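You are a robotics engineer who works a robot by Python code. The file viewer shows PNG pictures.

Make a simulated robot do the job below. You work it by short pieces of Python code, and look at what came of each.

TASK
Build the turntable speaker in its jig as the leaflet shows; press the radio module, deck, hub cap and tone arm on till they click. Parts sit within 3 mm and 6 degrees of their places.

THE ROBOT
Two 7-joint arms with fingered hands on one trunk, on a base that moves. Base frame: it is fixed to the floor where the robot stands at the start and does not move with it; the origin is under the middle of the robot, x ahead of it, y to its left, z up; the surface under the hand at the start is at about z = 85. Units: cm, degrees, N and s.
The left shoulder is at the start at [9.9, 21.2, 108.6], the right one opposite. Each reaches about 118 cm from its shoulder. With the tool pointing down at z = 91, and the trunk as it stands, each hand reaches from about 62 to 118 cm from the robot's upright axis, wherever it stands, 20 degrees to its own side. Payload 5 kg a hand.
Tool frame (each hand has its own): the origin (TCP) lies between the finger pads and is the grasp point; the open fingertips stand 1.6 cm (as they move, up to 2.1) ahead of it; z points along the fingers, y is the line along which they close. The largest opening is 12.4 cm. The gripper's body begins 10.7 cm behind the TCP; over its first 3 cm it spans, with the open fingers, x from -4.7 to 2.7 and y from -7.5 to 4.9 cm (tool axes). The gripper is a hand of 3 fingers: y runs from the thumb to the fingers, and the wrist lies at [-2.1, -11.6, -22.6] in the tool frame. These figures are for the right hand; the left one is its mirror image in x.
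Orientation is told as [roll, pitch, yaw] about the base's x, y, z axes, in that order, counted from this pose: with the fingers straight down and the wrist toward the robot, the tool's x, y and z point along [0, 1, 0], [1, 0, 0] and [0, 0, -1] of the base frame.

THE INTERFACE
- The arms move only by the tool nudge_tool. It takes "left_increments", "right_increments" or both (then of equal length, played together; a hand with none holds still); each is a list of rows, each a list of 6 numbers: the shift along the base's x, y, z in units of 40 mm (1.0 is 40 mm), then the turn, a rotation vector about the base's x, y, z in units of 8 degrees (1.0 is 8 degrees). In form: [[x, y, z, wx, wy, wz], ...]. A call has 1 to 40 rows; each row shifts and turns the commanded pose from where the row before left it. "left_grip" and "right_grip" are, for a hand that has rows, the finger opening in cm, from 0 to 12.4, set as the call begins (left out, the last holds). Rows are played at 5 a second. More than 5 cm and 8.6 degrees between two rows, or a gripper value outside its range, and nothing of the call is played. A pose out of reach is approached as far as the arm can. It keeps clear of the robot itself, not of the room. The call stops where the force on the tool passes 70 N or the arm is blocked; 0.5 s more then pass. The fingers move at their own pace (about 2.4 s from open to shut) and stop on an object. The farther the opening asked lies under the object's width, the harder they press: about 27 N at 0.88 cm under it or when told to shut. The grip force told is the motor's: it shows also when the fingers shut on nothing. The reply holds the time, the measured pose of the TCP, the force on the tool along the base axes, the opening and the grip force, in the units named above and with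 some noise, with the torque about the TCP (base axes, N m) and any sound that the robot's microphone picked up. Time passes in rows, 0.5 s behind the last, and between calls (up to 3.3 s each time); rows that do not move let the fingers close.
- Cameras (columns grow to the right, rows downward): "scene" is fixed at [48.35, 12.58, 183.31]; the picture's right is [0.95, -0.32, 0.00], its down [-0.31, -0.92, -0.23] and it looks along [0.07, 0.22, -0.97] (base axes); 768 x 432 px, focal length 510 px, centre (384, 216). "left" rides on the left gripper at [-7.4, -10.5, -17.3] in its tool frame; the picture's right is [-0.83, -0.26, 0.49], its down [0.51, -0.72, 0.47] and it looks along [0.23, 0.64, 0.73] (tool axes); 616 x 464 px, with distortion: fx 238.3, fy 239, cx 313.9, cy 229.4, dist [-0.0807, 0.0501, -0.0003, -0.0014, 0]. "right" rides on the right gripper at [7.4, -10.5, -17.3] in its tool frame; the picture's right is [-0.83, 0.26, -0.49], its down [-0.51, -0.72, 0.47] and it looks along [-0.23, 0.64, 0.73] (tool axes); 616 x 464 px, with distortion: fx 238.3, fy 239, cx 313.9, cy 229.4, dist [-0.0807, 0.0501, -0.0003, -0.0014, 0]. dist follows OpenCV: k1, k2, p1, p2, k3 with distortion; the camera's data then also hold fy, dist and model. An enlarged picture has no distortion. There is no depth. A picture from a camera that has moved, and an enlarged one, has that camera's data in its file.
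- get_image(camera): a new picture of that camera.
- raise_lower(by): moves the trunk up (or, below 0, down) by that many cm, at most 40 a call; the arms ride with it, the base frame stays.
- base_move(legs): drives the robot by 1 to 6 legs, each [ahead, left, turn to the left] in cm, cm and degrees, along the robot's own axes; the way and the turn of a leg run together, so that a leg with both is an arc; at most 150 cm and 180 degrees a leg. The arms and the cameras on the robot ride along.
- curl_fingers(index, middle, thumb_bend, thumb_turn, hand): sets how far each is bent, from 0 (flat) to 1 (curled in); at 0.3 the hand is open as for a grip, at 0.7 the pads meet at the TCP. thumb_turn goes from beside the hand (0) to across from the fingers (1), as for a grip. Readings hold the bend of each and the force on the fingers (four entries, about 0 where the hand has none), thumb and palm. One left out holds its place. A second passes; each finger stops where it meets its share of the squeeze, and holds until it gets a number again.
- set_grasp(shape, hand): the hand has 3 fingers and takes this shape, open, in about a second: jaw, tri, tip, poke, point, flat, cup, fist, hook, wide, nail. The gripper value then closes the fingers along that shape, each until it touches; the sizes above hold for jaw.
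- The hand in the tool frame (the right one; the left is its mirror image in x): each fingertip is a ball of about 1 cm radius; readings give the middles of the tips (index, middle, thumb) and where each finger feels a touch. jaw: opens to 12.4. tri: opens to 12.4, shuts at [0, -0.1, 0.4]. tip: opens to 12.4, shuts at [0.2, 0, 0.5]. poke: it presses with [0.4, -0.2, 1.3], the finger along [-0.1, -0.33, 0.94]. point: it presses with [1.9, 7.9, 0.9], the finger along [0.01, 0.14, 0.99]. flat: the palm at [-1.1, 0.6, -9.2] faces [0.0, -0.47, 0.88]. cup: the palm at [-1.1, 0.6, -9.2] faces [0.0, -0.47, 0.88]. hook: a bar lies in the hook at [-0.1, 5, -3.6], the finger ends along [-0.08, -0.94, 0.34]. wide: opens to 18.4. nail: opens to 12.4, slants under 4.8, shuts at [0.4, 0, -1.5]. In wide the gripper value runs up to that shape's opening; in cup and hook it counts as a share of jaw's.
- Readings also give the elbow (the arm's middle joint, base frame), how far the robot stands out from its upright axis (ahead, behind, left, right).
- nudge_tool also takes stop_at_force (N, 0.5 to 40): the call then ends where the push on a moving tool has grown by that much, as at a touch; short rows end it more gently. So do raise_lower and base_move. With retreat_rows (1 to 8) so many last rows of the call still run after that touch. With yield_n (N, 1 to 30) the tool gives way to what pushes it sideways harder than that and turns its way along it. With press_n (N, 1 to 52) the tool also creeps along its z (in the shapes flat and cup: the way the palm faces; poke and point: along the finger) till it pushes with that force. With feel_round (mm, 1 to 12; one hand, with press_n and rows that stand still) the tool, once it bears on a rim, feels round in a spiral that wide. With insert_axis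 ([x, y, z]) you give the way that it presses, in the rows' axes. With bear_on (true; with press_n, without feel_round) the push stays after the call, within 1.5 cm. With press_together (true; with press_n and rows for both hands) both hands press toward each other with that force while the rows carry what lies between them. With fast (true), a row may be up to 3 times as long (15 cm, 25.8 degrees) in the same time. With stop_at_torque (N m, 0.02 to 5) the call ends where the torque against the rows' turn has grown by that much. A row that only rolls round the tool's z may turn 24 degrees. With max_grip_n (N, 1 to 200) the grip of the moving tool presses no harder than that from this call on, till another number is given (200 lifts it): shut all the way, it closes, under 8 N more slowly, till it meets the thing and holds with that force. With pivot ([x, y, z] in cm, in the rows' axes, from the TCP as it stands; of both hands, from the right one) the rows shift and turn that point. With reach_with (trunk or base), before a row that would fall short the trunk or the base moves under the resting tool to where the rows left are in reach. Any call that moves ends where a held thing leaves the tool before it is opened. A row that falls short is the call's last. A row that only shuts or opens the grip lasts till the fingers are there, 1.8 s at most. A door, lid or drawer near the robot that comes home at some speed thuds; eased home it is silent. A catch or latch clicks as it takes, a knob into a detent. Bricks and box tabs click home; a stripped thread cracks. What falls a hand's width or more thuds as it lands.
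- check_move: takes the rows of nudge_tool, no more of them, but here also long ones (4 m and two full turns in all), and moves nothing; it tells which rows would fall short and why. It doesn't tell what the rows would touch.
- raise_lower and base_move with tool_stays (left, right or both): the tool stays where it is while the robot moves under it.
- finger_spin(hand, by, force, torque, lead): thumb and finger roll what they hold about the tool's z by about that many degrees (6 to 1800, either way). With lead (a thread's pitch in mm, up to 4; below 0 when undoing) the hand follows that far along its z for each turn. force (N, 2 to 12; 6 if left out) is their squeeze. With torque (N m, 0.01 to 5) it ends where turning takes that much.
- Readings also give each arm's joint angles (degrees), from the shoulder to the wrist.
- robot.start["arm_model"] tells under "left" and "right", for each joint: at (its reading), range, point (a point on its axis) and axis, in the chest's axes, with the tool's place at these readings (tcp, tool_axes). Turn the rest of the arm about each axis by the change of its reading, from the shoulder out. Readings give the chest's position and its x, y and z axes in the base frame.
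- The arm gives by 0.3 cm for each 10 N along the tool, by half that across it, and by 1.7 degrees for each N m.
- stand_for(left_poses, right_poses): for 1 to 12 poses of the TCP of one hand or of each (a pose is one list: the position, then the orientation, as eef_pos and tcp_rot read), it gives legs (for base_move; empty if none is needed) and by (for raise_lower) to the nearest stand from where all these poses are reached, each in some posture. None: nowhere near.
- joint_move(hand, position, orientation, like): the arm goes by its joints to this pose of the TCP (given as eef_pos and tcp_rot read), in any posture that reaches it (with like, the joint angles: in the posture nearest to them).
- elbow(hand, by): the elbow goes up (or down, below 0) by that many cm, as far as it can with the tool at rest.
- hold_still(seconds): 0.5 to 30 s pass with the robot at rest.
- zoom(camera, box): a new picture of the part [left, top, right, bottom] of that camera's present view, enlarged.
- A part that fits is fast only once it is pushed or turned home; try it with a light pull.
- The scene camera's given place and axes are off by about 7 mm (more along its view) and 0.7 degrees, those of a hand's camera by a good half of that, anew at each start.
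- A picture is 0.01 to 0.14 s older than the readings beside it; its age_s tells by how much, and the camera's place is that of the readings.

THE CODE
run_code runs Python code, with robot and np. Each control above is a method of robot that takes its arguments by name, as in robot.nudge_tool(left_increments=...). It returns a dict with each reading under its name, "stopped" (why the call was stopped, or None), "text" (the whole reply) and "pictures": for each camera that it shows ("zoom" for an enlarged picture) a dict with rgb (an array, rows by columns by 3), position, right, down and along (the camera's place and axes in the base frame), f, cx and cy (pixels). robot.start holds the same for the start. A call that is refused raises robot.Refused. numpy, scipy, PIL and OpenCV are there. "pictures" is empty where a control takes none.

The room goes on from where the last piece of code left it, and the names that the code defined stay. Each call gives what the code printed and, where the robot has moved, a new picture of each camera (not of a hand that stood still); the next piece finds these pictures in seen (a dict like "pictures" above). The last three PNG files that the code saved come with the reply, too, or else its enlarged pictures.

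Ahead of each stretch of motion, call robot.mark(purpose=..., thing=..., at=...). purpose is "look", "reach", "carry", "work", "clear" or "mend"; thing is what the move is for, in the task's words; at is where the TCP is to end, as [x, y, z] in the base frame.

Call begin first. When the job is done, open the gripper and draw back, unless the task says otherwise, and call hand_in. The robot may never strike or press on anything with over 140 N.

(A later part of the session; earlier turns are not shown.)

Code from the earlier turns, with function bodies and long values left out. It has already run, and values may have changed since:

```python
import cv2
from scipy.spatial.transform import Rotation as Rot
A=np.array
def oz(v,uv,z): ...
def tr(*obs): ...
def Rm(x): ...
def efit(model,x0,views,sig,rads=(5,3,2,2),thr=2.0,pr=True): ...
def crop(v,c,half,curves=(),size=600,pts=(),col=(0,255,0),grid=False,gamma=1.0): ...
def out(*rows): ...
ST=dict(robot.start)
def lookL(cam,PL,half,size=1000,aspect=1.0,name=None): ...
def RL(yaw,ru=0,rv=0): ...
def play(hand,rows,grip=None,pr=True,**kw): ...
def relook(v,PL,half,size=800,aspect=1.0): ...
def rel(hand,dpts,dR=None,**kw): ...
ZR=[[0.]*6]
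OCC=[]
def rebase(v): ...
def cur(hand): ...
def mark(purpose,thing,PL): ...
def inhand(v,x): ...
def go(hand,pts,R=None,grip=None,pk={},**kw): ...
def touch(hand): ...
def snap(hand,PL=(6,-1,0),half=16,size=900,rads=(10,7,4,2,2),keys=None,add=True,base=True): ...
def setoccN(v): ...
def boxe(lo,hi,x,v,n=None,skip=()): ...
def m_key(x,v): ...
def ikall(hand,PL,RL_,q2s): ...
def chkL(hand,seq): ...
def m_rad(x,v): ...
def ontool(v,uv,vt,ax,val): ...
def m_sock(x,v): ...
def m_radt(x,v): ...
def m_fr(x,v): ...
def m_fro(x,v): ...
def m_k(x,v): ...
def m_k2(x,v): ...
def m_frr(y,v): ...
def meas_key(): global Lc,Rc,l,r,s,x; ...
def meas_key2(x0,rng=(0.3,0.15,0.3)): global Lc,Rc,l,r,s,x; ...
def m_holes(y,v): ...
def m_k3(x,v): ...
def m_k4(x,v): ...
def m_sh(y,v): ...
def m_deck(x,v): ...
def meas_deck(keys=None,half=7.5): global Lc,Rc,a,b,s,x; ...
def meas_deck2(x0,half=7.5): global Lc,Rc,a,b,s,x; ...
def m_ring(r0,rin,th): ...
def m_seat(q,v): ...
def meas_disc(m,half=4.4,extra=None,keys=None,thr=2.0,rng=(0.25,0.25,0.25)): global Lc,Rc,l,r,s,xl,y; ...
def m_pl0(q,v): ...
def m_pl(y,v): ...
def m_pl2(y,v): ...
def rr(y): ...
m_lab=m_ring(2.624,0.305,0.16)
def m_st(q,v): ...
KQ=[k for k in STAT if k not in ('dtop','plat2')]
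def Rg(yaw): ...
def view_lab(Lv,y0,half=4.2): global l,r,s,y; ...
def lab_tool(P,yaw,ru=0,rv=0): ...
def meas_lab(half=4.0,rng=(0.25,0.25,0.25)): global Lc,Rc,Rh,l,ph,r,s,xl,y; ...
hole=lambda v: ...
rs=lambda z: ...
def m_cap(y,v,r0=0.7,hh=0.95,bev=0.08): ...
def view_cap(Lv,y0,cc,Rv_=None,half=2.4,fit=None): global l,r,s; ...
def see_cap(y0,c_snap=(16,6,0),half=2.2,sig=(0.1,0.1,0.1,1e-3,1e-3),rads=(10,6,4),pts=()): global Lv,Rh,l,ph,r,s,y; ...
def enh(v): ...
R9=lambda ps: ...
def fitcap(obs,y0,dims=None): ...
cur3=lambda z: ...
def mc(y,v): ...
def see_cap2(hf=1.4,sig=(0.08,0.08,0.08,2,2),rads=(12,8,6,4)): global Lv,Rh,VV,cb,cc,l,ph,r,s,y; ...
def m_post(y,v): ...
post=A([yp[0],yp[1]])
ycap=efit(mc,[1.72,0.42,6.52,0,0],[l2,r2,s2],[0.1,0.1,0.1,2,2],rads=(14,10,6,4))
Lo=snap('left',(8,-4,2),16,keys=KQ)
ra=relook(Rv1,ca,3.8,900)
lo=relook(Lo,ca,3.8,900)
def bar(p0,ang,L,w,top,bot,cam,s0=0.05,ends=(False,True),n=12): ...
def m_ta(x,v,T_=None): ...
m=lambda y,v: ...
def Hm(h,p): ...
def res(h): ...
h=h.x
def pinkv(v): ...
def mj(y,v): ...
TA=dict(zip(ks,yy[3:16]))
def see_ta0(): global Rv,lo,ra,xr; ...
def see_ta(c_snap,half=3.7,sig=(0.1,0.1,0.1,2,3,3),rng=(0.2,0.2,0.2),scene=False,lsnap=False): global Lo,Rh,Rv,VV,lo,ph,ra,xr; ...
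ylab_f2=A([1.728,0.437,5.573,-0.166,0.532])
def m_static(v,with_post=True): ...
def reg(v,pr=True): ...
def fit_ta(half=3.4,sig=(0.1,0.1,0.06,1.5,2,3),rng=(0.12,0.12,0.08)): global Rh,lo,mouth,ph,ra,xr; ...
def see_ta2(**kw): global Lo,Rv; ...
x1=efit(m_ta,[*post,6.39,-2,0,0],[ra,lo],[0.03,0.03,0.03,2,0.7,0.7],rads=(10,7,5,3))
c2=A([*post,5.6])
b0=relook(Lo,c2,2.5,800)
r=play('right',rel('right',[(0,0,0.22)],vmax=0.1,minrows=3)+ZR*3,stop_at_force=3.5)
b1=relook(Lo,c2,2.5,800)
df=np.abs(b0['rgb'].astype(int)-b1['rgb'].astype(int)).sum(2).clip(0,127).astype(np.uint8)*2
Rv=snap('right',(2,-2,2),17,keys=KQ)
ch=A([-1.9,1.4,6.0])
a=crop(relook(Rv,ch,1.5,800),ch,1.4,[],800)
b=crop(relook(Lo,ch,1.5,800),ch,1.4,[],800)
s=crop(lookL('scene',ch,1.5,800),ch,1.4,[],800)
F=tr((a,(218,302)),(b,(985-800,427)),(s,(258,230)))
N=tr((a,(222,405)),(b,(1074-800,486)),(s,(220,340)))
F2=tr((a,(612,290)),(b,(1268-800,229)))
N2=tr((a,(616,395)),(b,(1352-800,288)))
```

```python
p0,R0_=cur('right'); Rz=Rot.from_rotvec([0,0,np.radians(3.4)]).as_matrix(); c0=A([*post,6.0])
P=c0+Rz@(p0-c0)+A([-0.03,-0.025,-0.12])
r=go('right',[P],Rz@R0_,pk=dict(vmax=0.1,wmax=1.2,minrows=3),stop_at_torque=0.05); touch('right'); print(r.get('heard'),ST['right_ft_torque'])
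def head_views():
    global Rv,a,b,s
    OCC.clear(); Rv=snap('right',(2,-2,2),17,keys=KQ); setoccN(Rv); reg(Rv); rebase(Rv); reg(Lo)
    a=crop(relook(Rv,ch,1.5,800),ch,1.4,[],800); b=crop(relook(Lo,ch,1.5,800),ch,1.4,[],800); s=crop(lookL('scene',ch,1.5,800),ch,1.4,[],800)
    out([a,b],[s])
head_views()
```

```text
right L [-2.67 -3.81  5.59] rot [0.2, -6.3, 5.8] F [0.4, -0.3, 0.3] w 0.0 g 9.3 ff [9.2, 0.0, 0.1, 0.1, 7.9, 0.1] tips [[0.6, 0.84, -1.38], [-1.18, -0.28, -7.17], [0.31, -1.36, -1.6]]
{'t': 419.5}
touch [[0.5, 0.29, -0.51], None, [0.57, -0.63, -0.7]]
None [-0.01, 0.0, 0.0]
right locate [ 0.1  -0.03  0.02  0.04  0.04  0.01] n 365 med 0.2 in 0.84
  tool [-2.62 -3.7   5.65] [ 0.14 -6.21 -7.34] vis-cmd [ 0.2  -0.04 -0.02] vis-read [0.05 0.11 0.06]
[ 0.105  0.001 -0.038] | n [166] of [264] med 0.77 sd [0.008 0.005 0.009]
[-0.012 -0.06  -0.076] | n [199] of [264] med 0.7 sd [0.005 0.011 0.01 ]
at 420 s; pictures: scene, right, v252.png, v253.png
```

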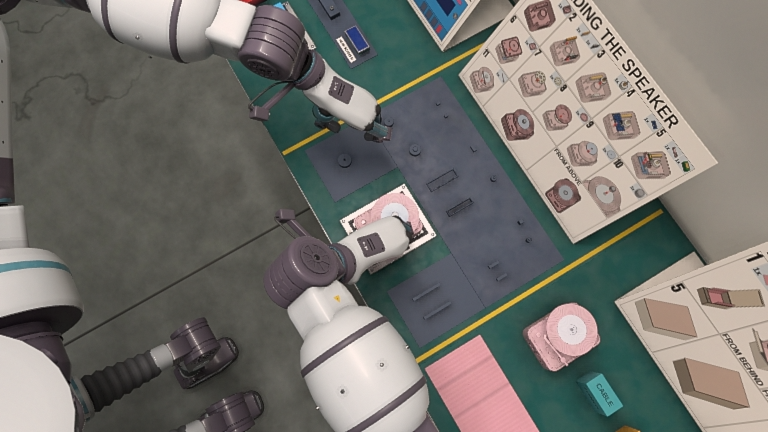

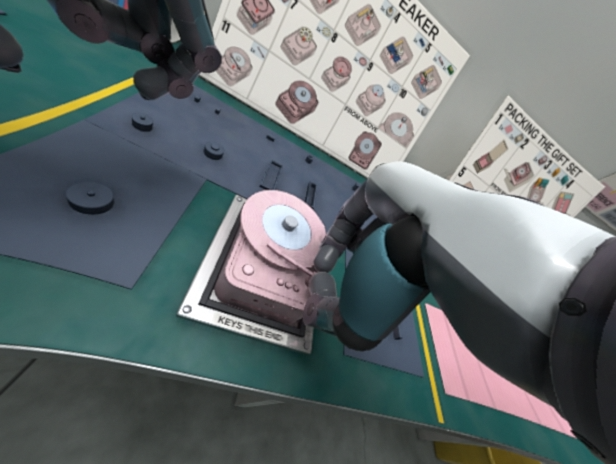

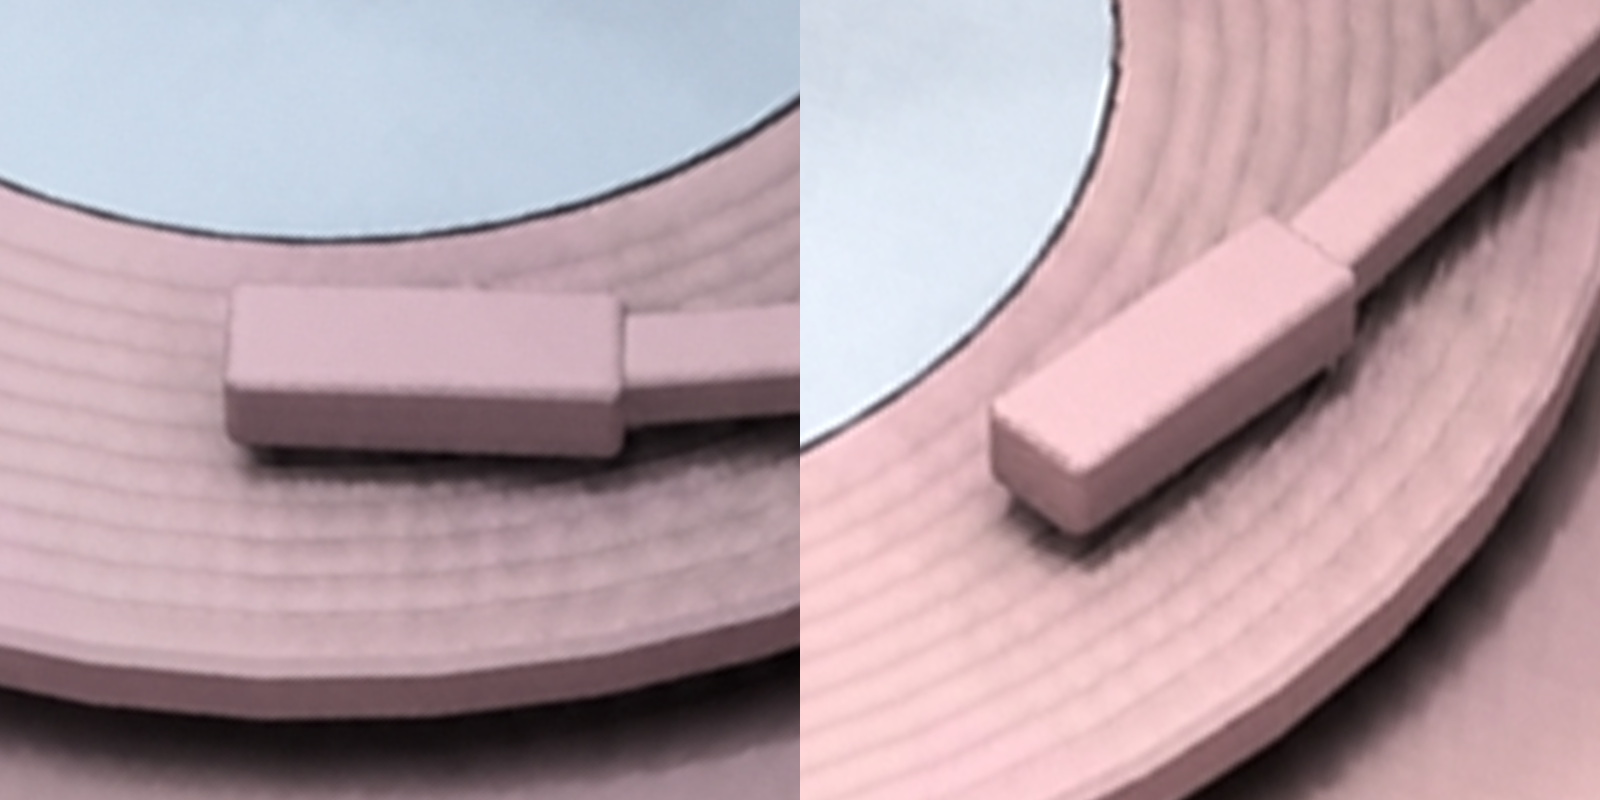

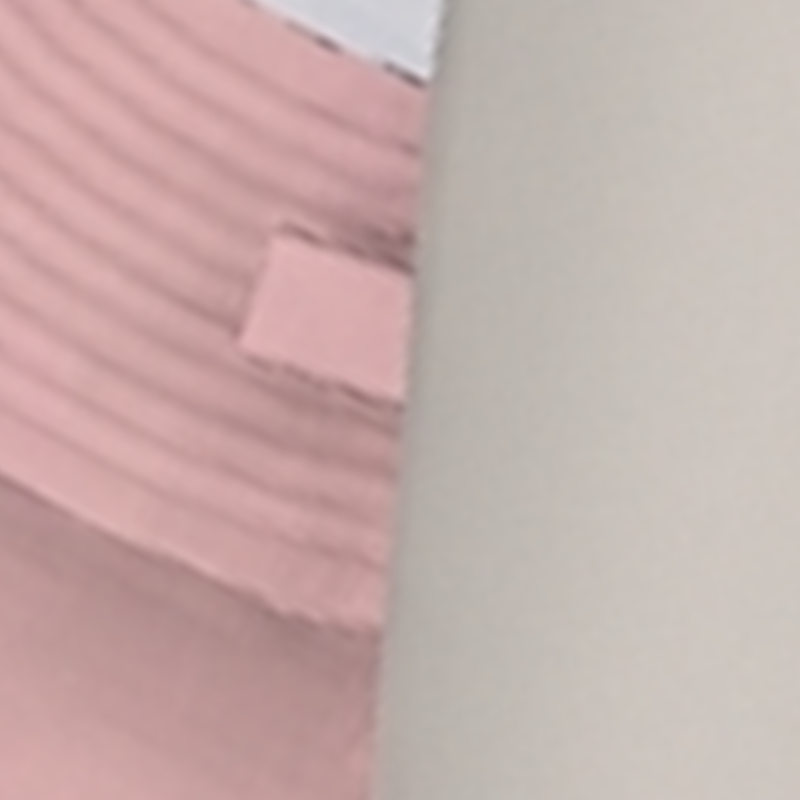

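```python
OCC.clear(); Rv=snap('right',(2,-2,2),17,keys=KQ); setoccN(Rv)
cA=A([-2.0,0.2,5.2])
a=crop(relook(Rv,cA,4.6,1100),cA,4.5,[],1000); b=crop(relook(Lo,cA,4.6,1100),cA,4.5,[],1000); s=crop(lookL('scene',cA,4.6,1100),cA,4.5,[],1000)
out([a,b],[s])
```

```text
right locate [ 0.1  -0.03  0.02  0.04  0.04  0.02] n 364 med 0.21 in 0.84
  tool [-2.62 -3.7   5.65] [ 0.14 -6.21 -7.33] vis-cmd [ 0.11 -0.   -0.04] vis-read [0.05 0.1  0.06]
at 420 s; pictures: v254.png, v255.png
```

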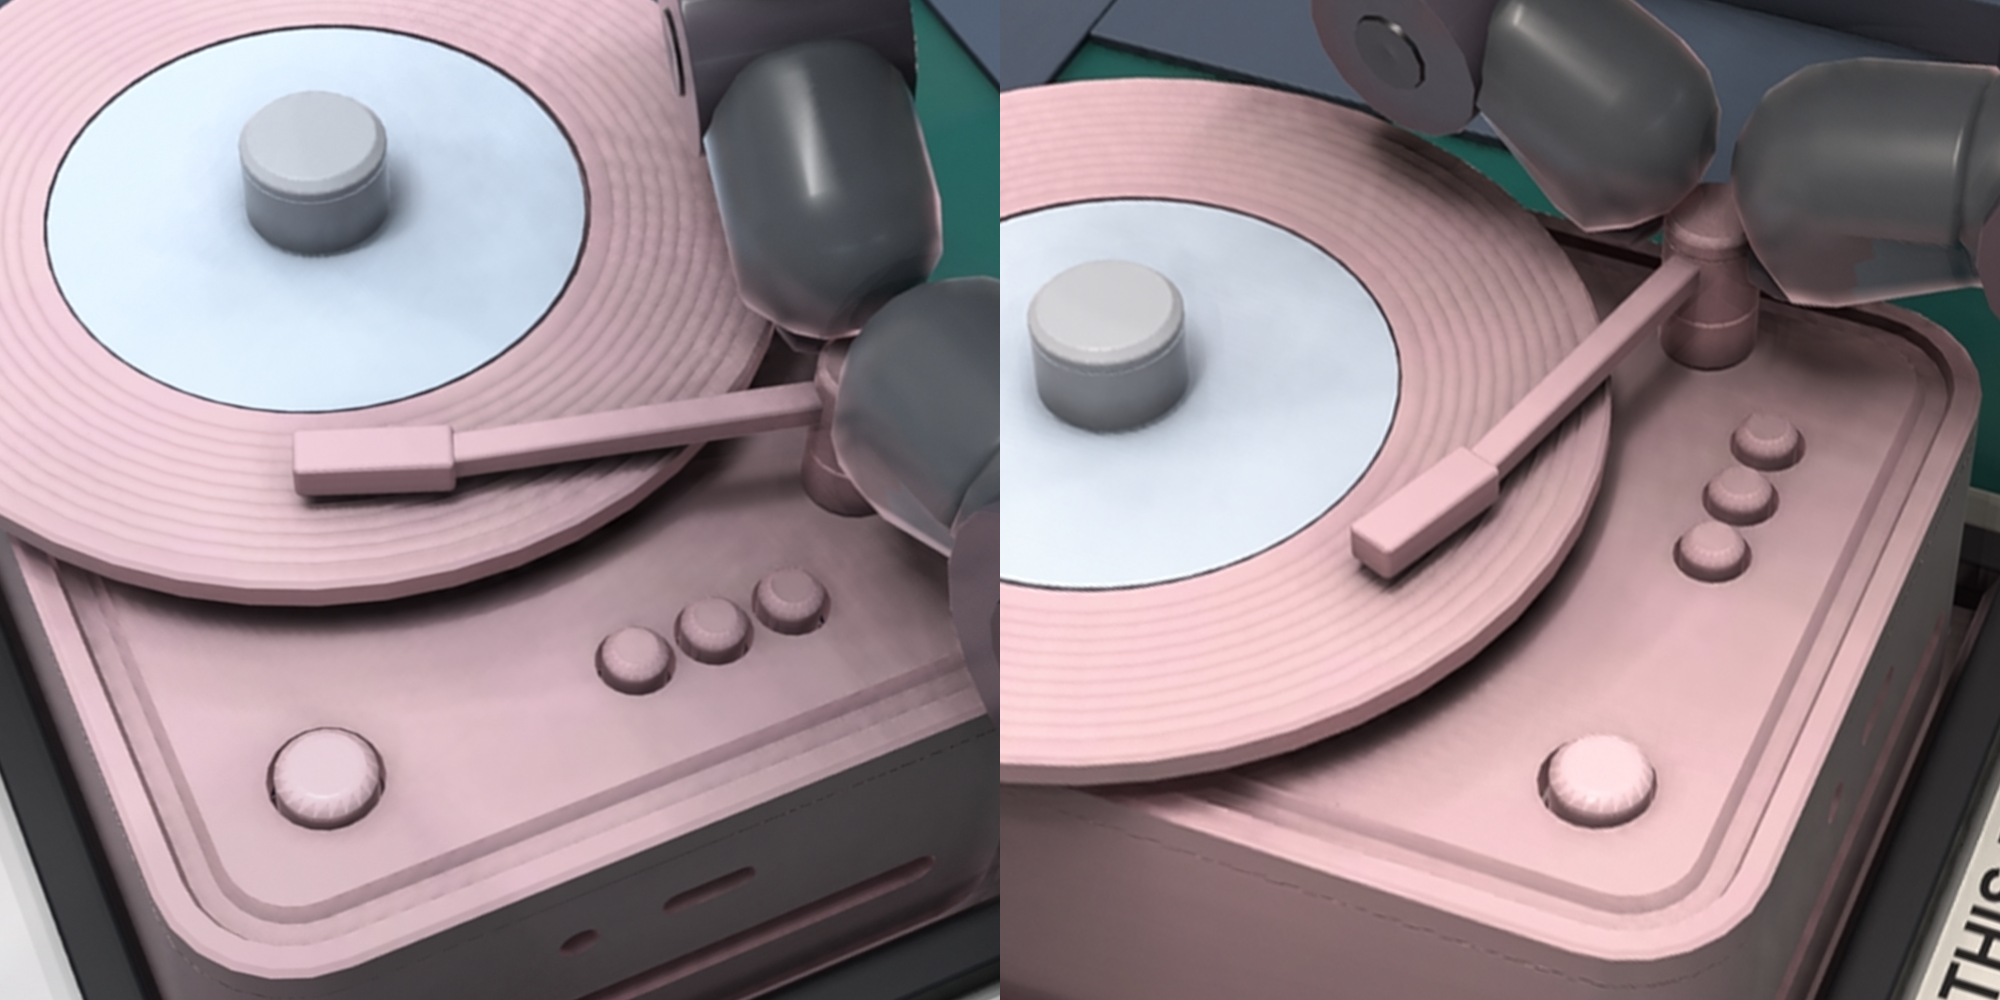

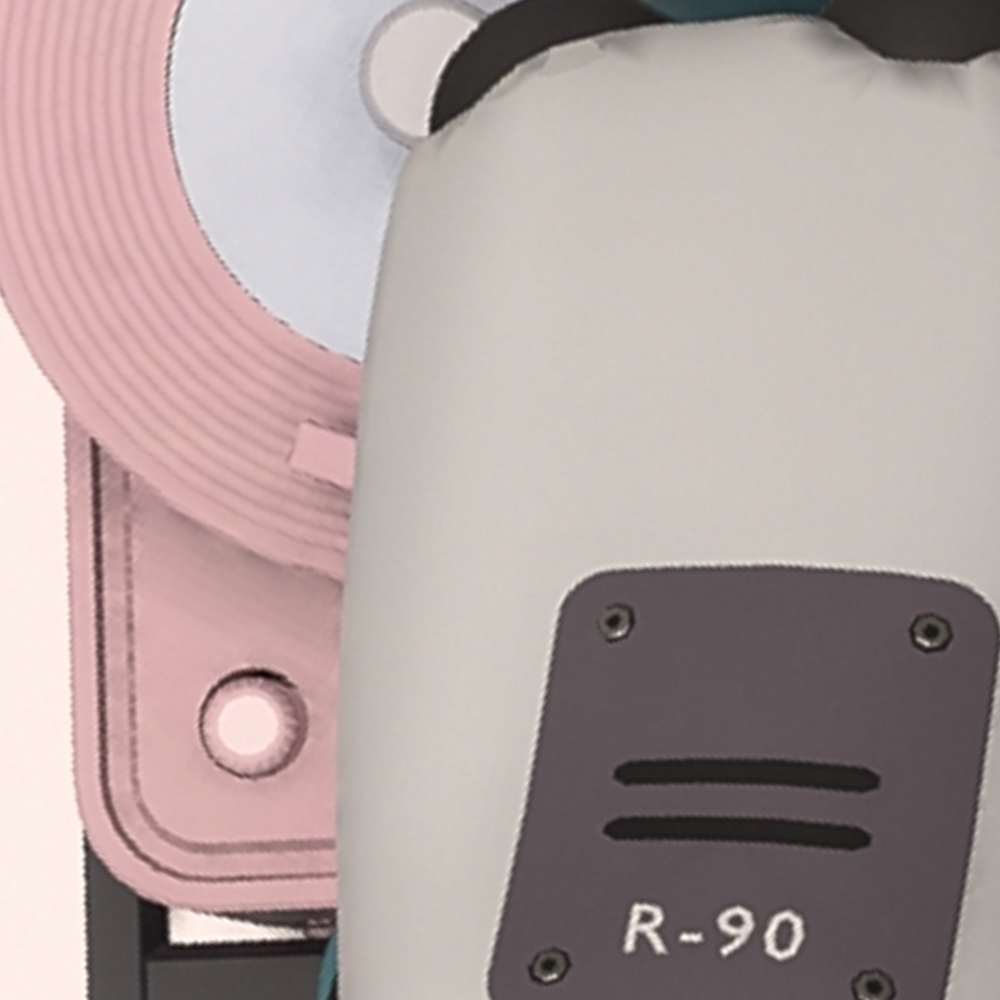

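```python
ang=lambda p,q:np.degrees(np.arctan2(p[0]-q[0],p[1]-q[1])).round(2)
print('right: rod',ang(oz(a,(455,430),6.1),oz(a,(815,383),6.1)),ang(oz(a,(457,462),6.1),oz(a,(820,411),6.1)),'deck',ang(oz(a,(330,903),4.74),oz(a,(960,655),4.74)),ang(oz(a,(330,975),4.7),oz(a,(985,715),4.7)))
print('left: rod',ang(oz(b,(473,448),6.1),oz(b,(675,256),6.1)),ang(oz(b,(497,463),6.1),oz(b,(697,265),6.1)),'deck',ang(oz(b,(703,870),4.74),oz(b,(908,405),4.74)))
kn=oz(a,(326,779),4.74); b3=oz(a,(792,601),4.74); print('knob hole',kn,'button hole',b3,ang(kn,b3))
hd=tr((a,(293,449)),(b,(369,539)),(s,(295,442))); print('head end',hd, 'hub',tr((a,(313,136)),(b,(106,306))),'knob',tr((a,(326,760)),(b,(600,765)),(s,(247,724))))
Q=Hm(h,[(541,601),(679,705),(530,617),(671,717),(388,641),(614,746)]); print('leaflet rod',ang(Q[0],Q[1]),ang(Q[2],Q[3]),'knob-button',ang(Q[4],Q[5]),Q[4],Q[5])
print('on stand',TA['a1'])
```

```text
right: rod 14.35 13.75 deck -0.19 0.08
left: rod 13.55 12.77 deck -1.01
knob hole [-3.809  2.62   4.74 ] button hole [-3.782 -1.867  4.74 ] -0.35
head end (array([-1.47 ,  1.899,  6.125]), array([4.9, 3.7, 2.5])) hub (array([1.715, 0.474, 6.528]), array([2.2, 2.3])) knob (array([-3.887,  2.624,  5.054]), array([6.9, 5. , 3.2]))
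leaflet rod 11.9 10.4 knob-button 0.45 [-3.894  2.678] [-3.93  -1.868]
on stand 9.634271009709089
at 420 s; pictures: none, as the robot has not moved
```

```python
mark('clear','tone arm',(2,-20,13))
r=play('right',ZR*2,grip=1.4,max_grip_n=200); touch('right'); print(r.get('heard'))
p0=cur('right')[0]
r=go('right',[p0+A([0,0,3.0]),A([-1,-10,11.5]),A([2,-20,13])],RL(35,0,0),grip=4.6,pk=dict(vmax=2.8,blend=1.8,rot_span=(0.2,1)))
OCC.clear(); Rv=snap('right',(4,0,2),16,keys=KQ); OCC.clear()
cA=A([0,0,5.0])
s=lookL('scene',cA,7.5,1000); a=relook(Rv,cA,8,1000); b=relook(Lo,cA,8,1000)
out([s],[a,b])
```

```text
right L [-2.67 -3.79  5.59] rot [0.2, -6.3, 5.7] F [0.0, 0.4, -0.5] w 1.4 g 0.1 ff [0.0, 0.0, 0.0, 0.0, 0.1, 0.0] tips [[0.48, 1.67, -1.35], [-1.15, -0.38, -5.79], [0.39, -1.79, -1.64]]
{'t': 421.0}
touch None
None
right L [  2.06 -20.02  12.89] rot [0.1, -0.3, 48.6] F [0.1, -0.3, 0.2] w 4.54 g 0.0 ff [0.0, 0.0, 0.1, 0.1, 0.0, 0.0] tips [[0.29, 3.35, -1.44], [-1.24, -0.41, -5.68], [0.32, -3.4, -1.62]]
{'t': 423.6}
right locate [ 0.03 -0.03 -0.03 -0.01  0.06  0.01] n 414 med 0.24 in 0.87
  tool [  2.14 -19.97  12.98] [ 0.16 -0.24 35.48] vis-cmd [ 0.14  0.03 -0.02] vis-read [0.07 0.04 0.09]
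at 424 s; pictures: scene, right, v256.png, v257.png
```

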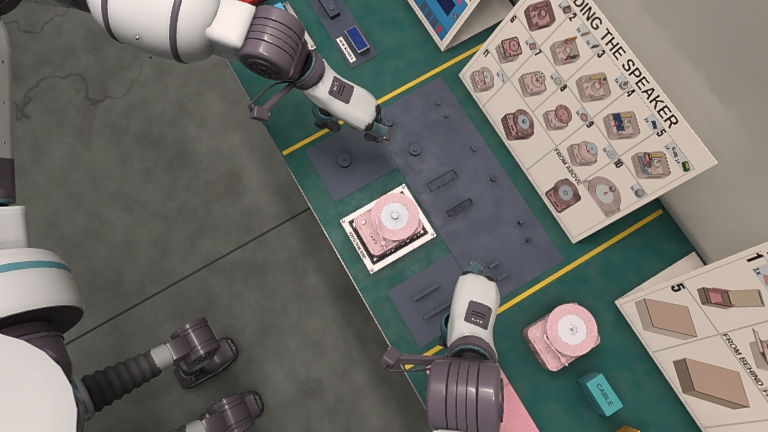

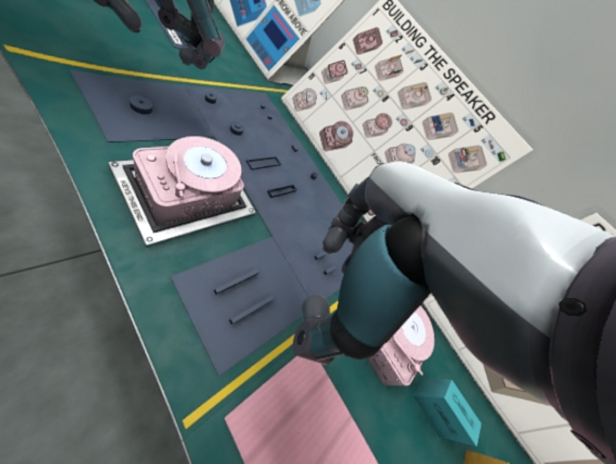

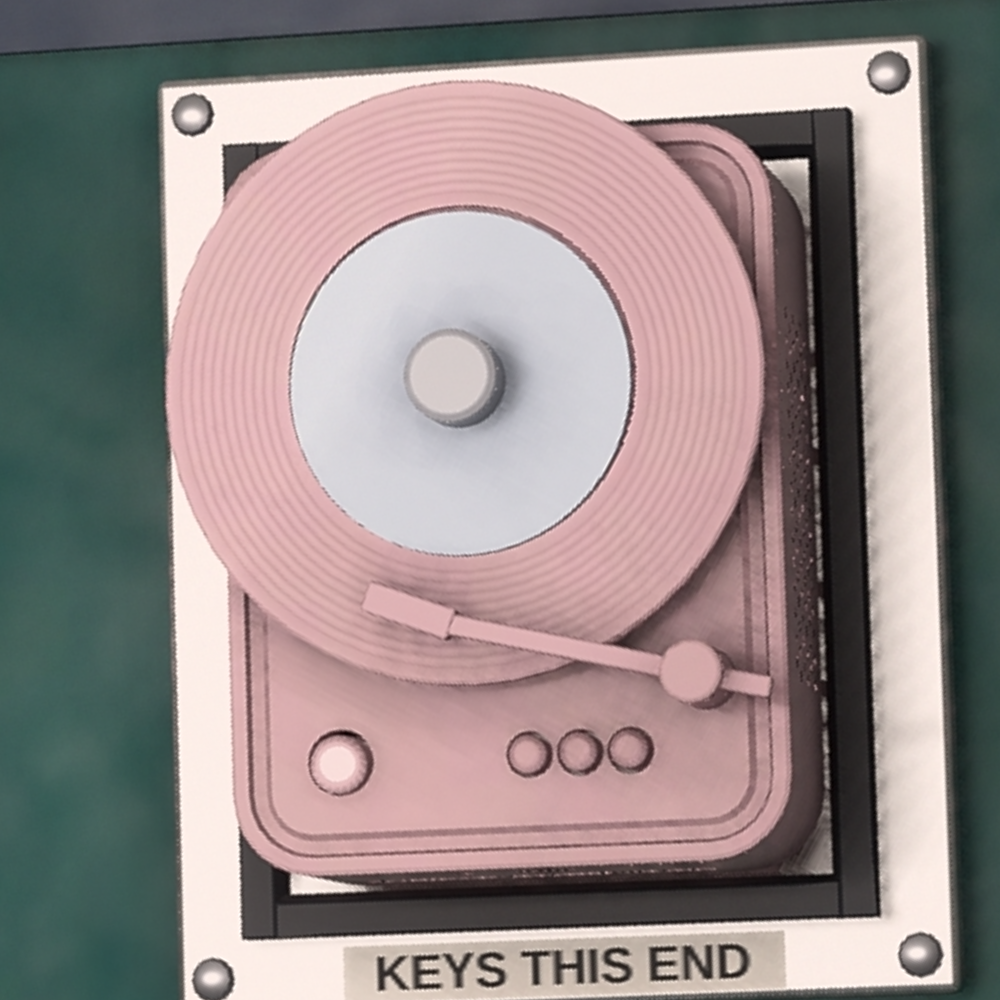

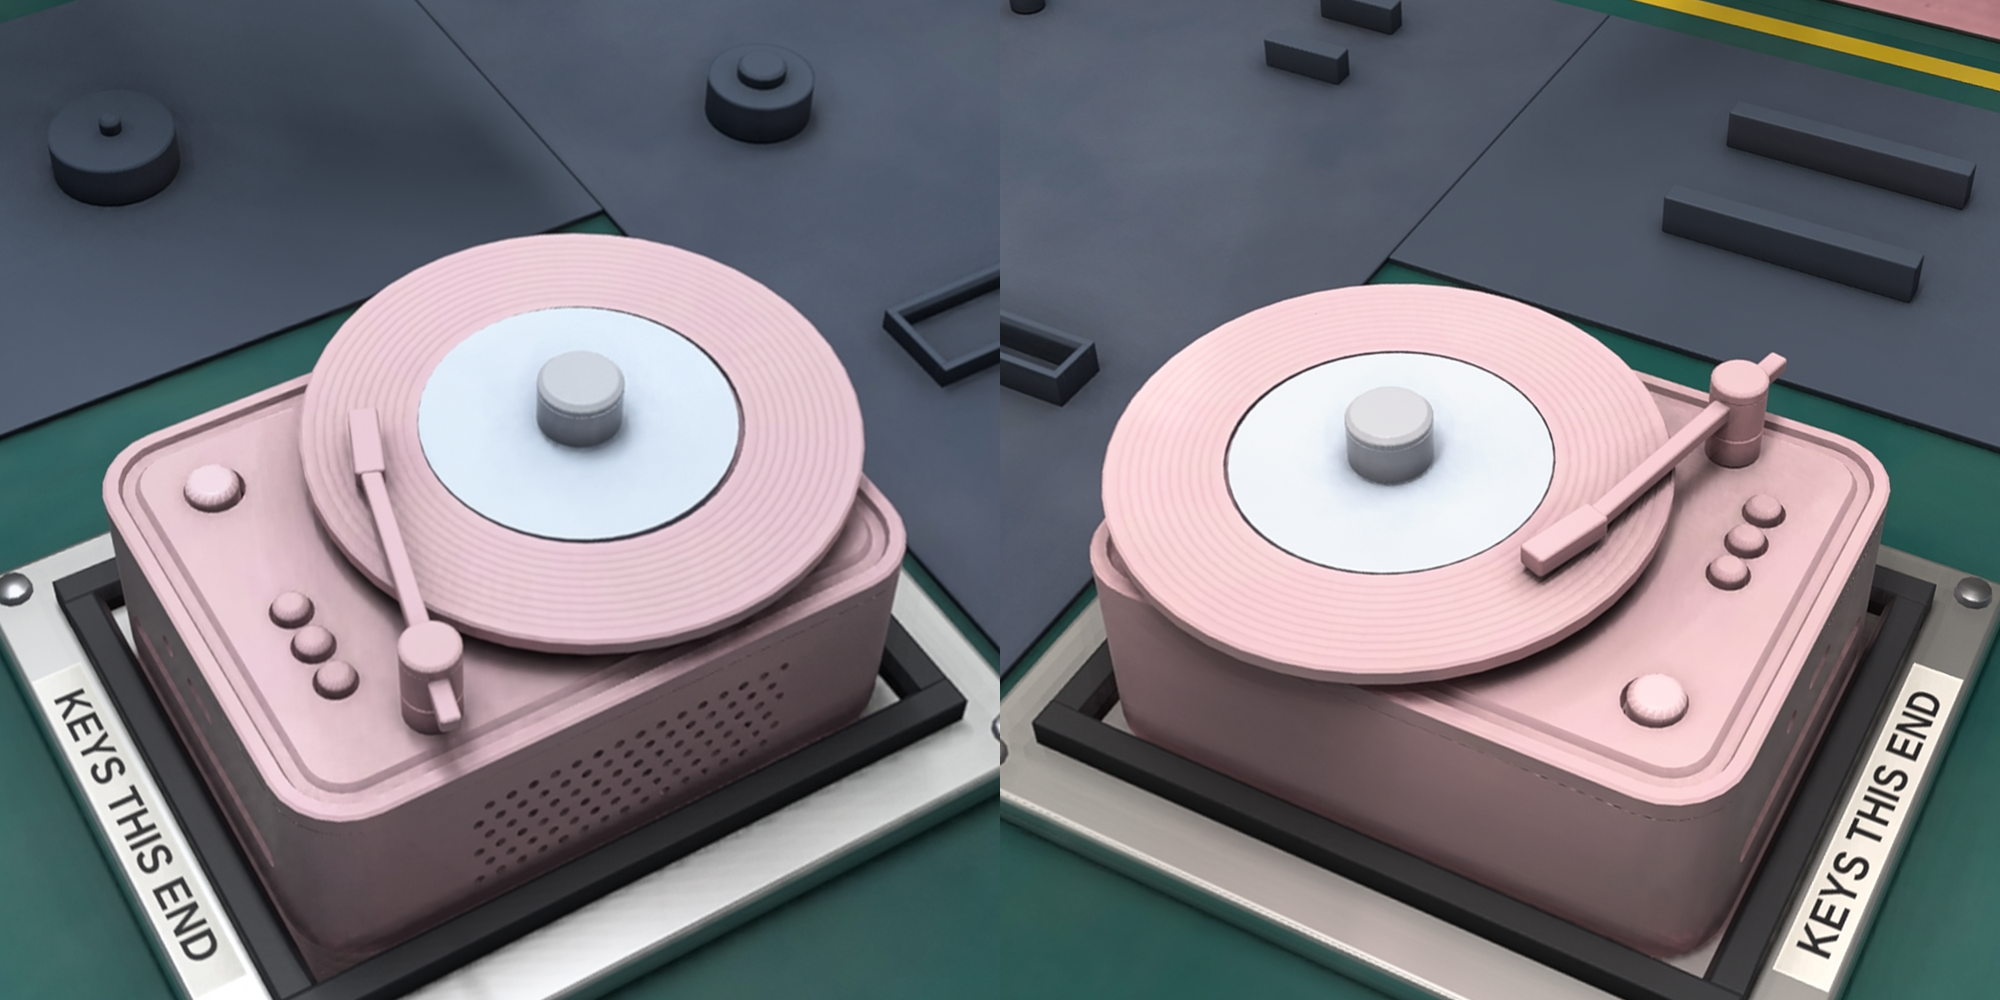

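```python
OCC.clear(); reg(Lo); 
c=A([-2.3,-1.0,5.9]); vs=[relook(Rv,c,3.8,1000),relook(Lo,c,3.8,1000),lookL('scene',c,3.8,1000)]
TA2=dict(TA); TA2.update(w1=0.27,t1=-0.3,b1=-0.55,w2=0.4,t2=-0.26,b2=-0.62,r=0.465)
mt=lambda x,v:m_ta(x,v,TA2)
xf_=efit(mt,[*post,6.39,-4,0,0],vs,[0.1,0.1,0.1,2,2,2],rads=(8,6,4,3))
print('rod angle',TA['a1']-xf_[3],'mouth',xf_[:3]-Rm(xf_)[:,2]*TA['H'])
print('scene: rod',ang(oz(s,(455,624),6.1),oz(s,(768,686),6.1)),'head end',ang(oz(s,(368,597),6.13),oz(s,(691,671),6.39)),'deck edge',ang(oz(s,(310,857),4.74),oz(s,(715,843),4.74)),ang(oz(s,(342,762),4.74),oz(s,(631,750),4.74)))
cc=A([1.72,0.4,6.0]); w=[relook(Rv,cc,3.2,800),relook(Lo,cc,3.2,800),lookL('scene',cc,3.2,800)]
efit(mc,ycap,w,[0.1,0.1,0.1,2,2],rads=(8,6,4)); efit(m_lab,ylab_f2,w,[0.1,0.1,0.2,4,4],rads=(6,4,3))
cpv=A([*post,5.7]); z_=[relook(Rv,cpv,1.5,700),relook(Lo,cpv,1.5,700)]
out([crop(v,c,3.7,mt(xf_,v),660) for v in vs],[crop(v,cpv,1.4,mt(xf_,v),700) for v in z_])
```

```text
[ 0.012 -0.01  -0.011] | n [198] of [264] med 0.69 sd [0.005 0.011 0.011]
[-2.831 -3.06   6.367 -3.429 -0.051  1.222] | n [68, 89, 77] of [104, 104, 92] med 0.85 sd [0.005 0.002 0.003 0.057 0.133 0.398]
rod angle 13.063755358472415 mouth [-2.853 -3.061  5.318]
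scene: rod 13.58 head end 15.38 deck edge 0.26 0.02
[ 1.734  0.479  6.501 -3.356 -0.43 ] | n [50, 47, 36] of [50, 50, 36] med 0.65 sd [0.004 0.003 0.002 0.34  0.35 ]
[ 1.726  0.445  5.562 -0.467  0.175] | n [108, 98, 97] of [134, 134, 134] med 0.77 sd [0.002 0.001 0.002 0.044 0.056]
at 424 s; pictures: v258.png, v259.png
```

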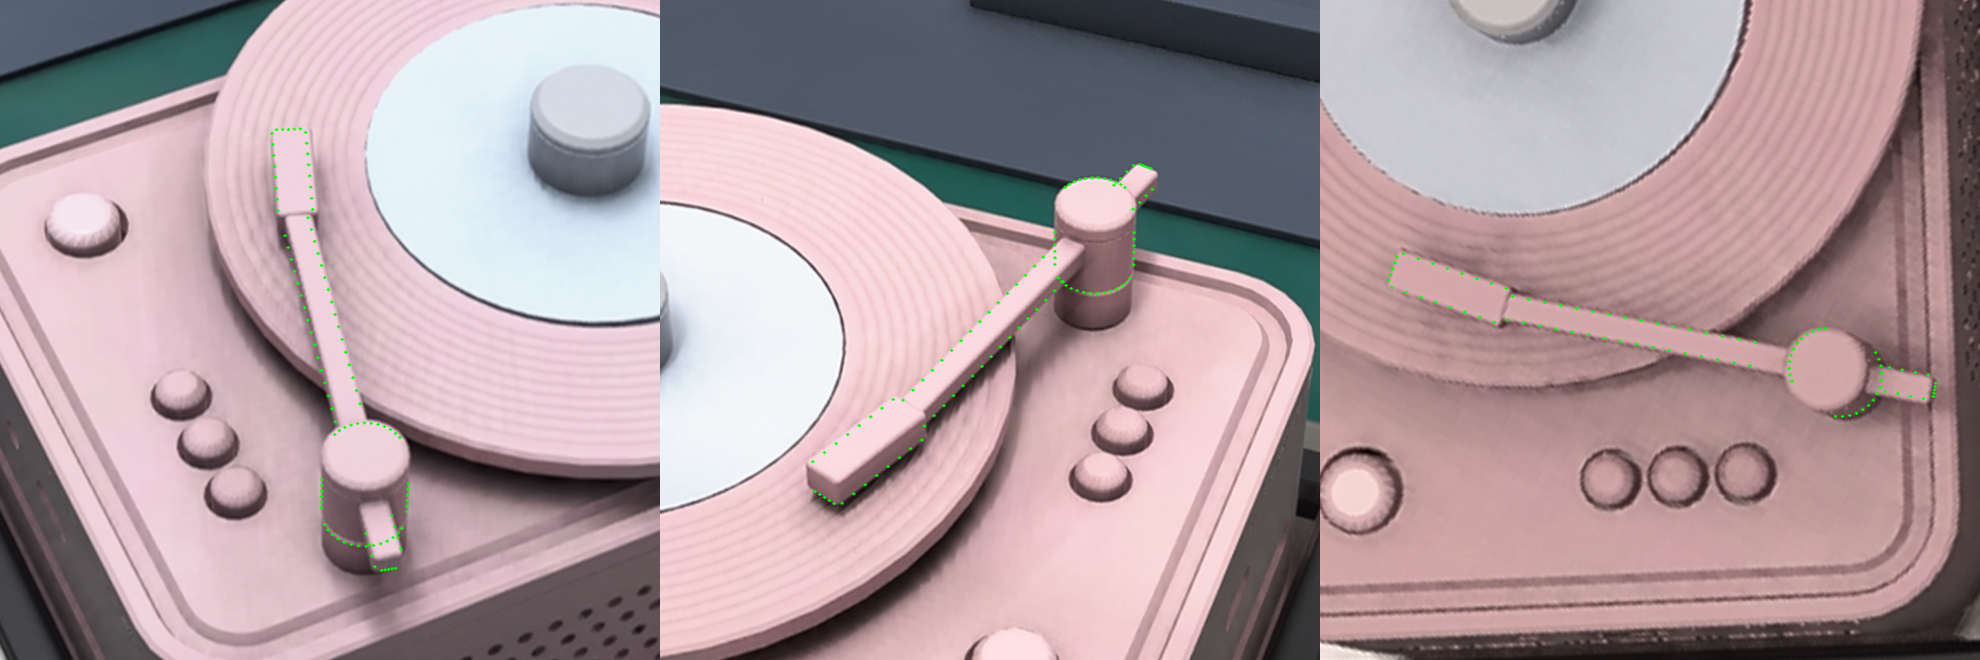

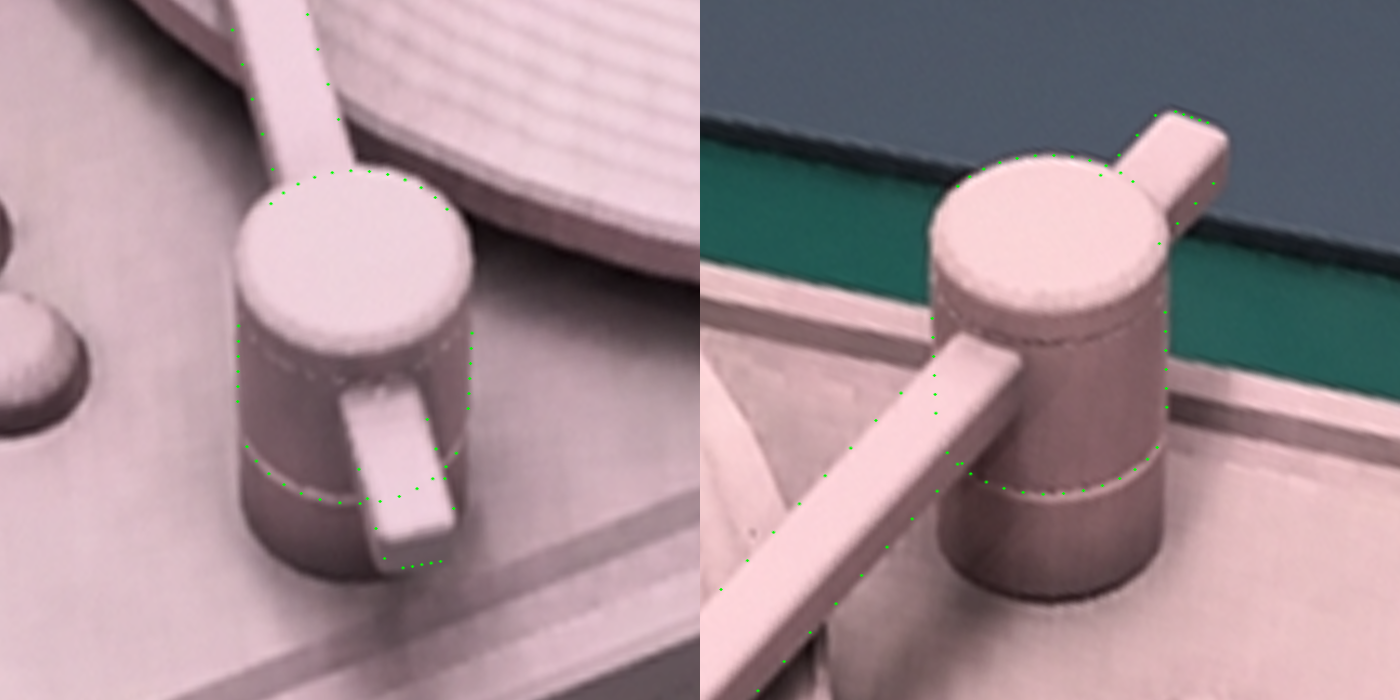

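```python
i0=robot.start['pictures']['scene']['rgb']; i1=robot.get_image(camera='scene')['pictures']['scene']['rgb']
df=np.abs(i0.astype(int)-i1.astype(int)).sum(2).clip(0,255).astype(np.uint8)
out([np.vstack([np.hstack([i0,i1]),np.hstack([np.dstack([df]*3),np.zeros_like(i0)])])])
print(ST['left_width'],ST['right_width'],cur('left')[0],cur('right')[0])
```

```text
4.46 4.54 [ 3.123 17.705  8.245] [  2.136 -19.971  12.984]
at 424 s; pictures: v260.png
```

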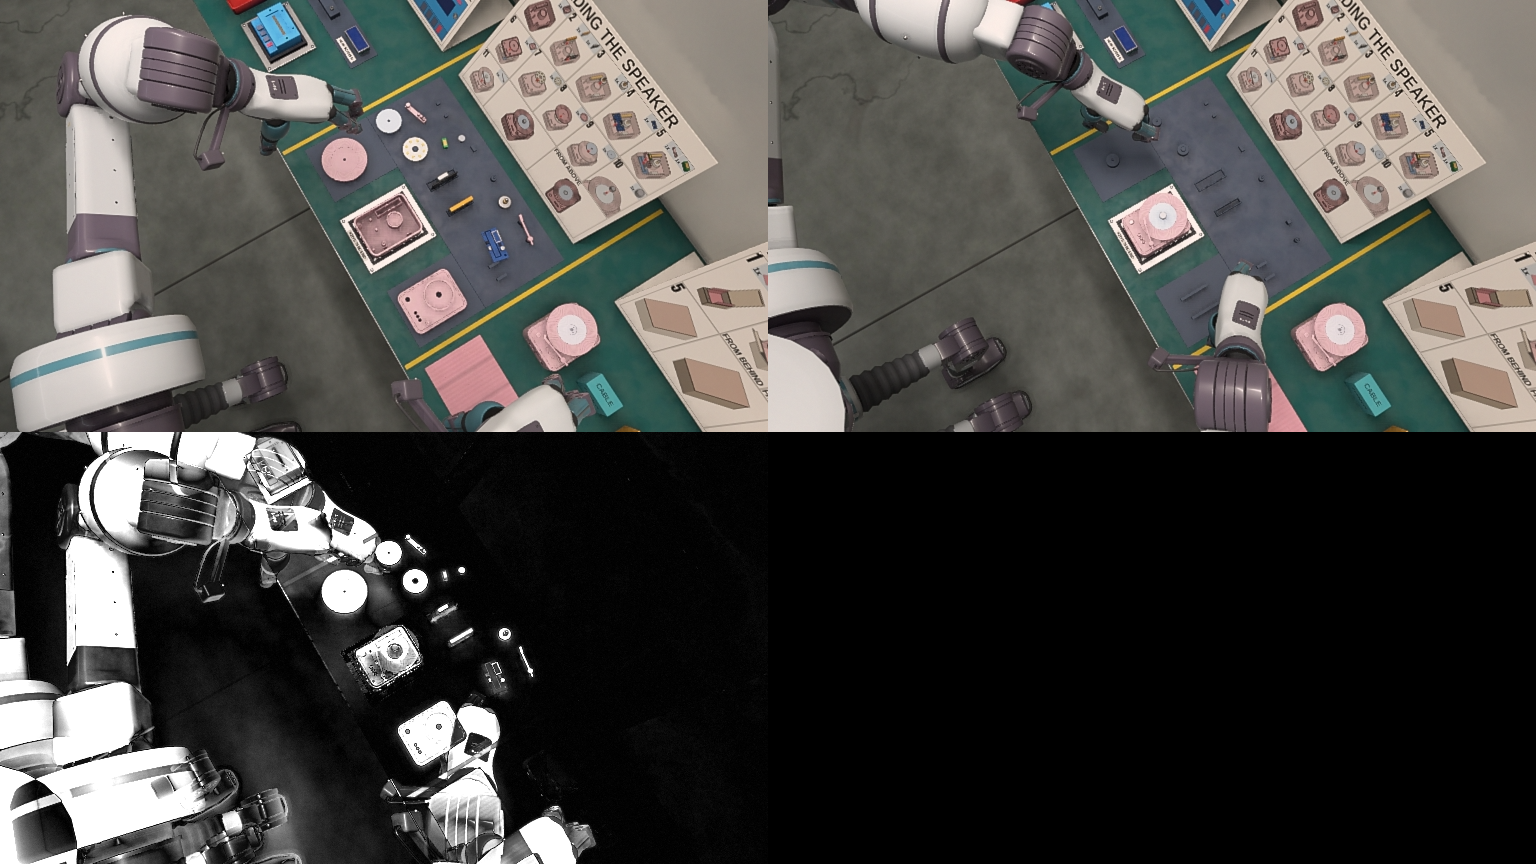

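Request:
hand_in()

```text
Handed in.
```

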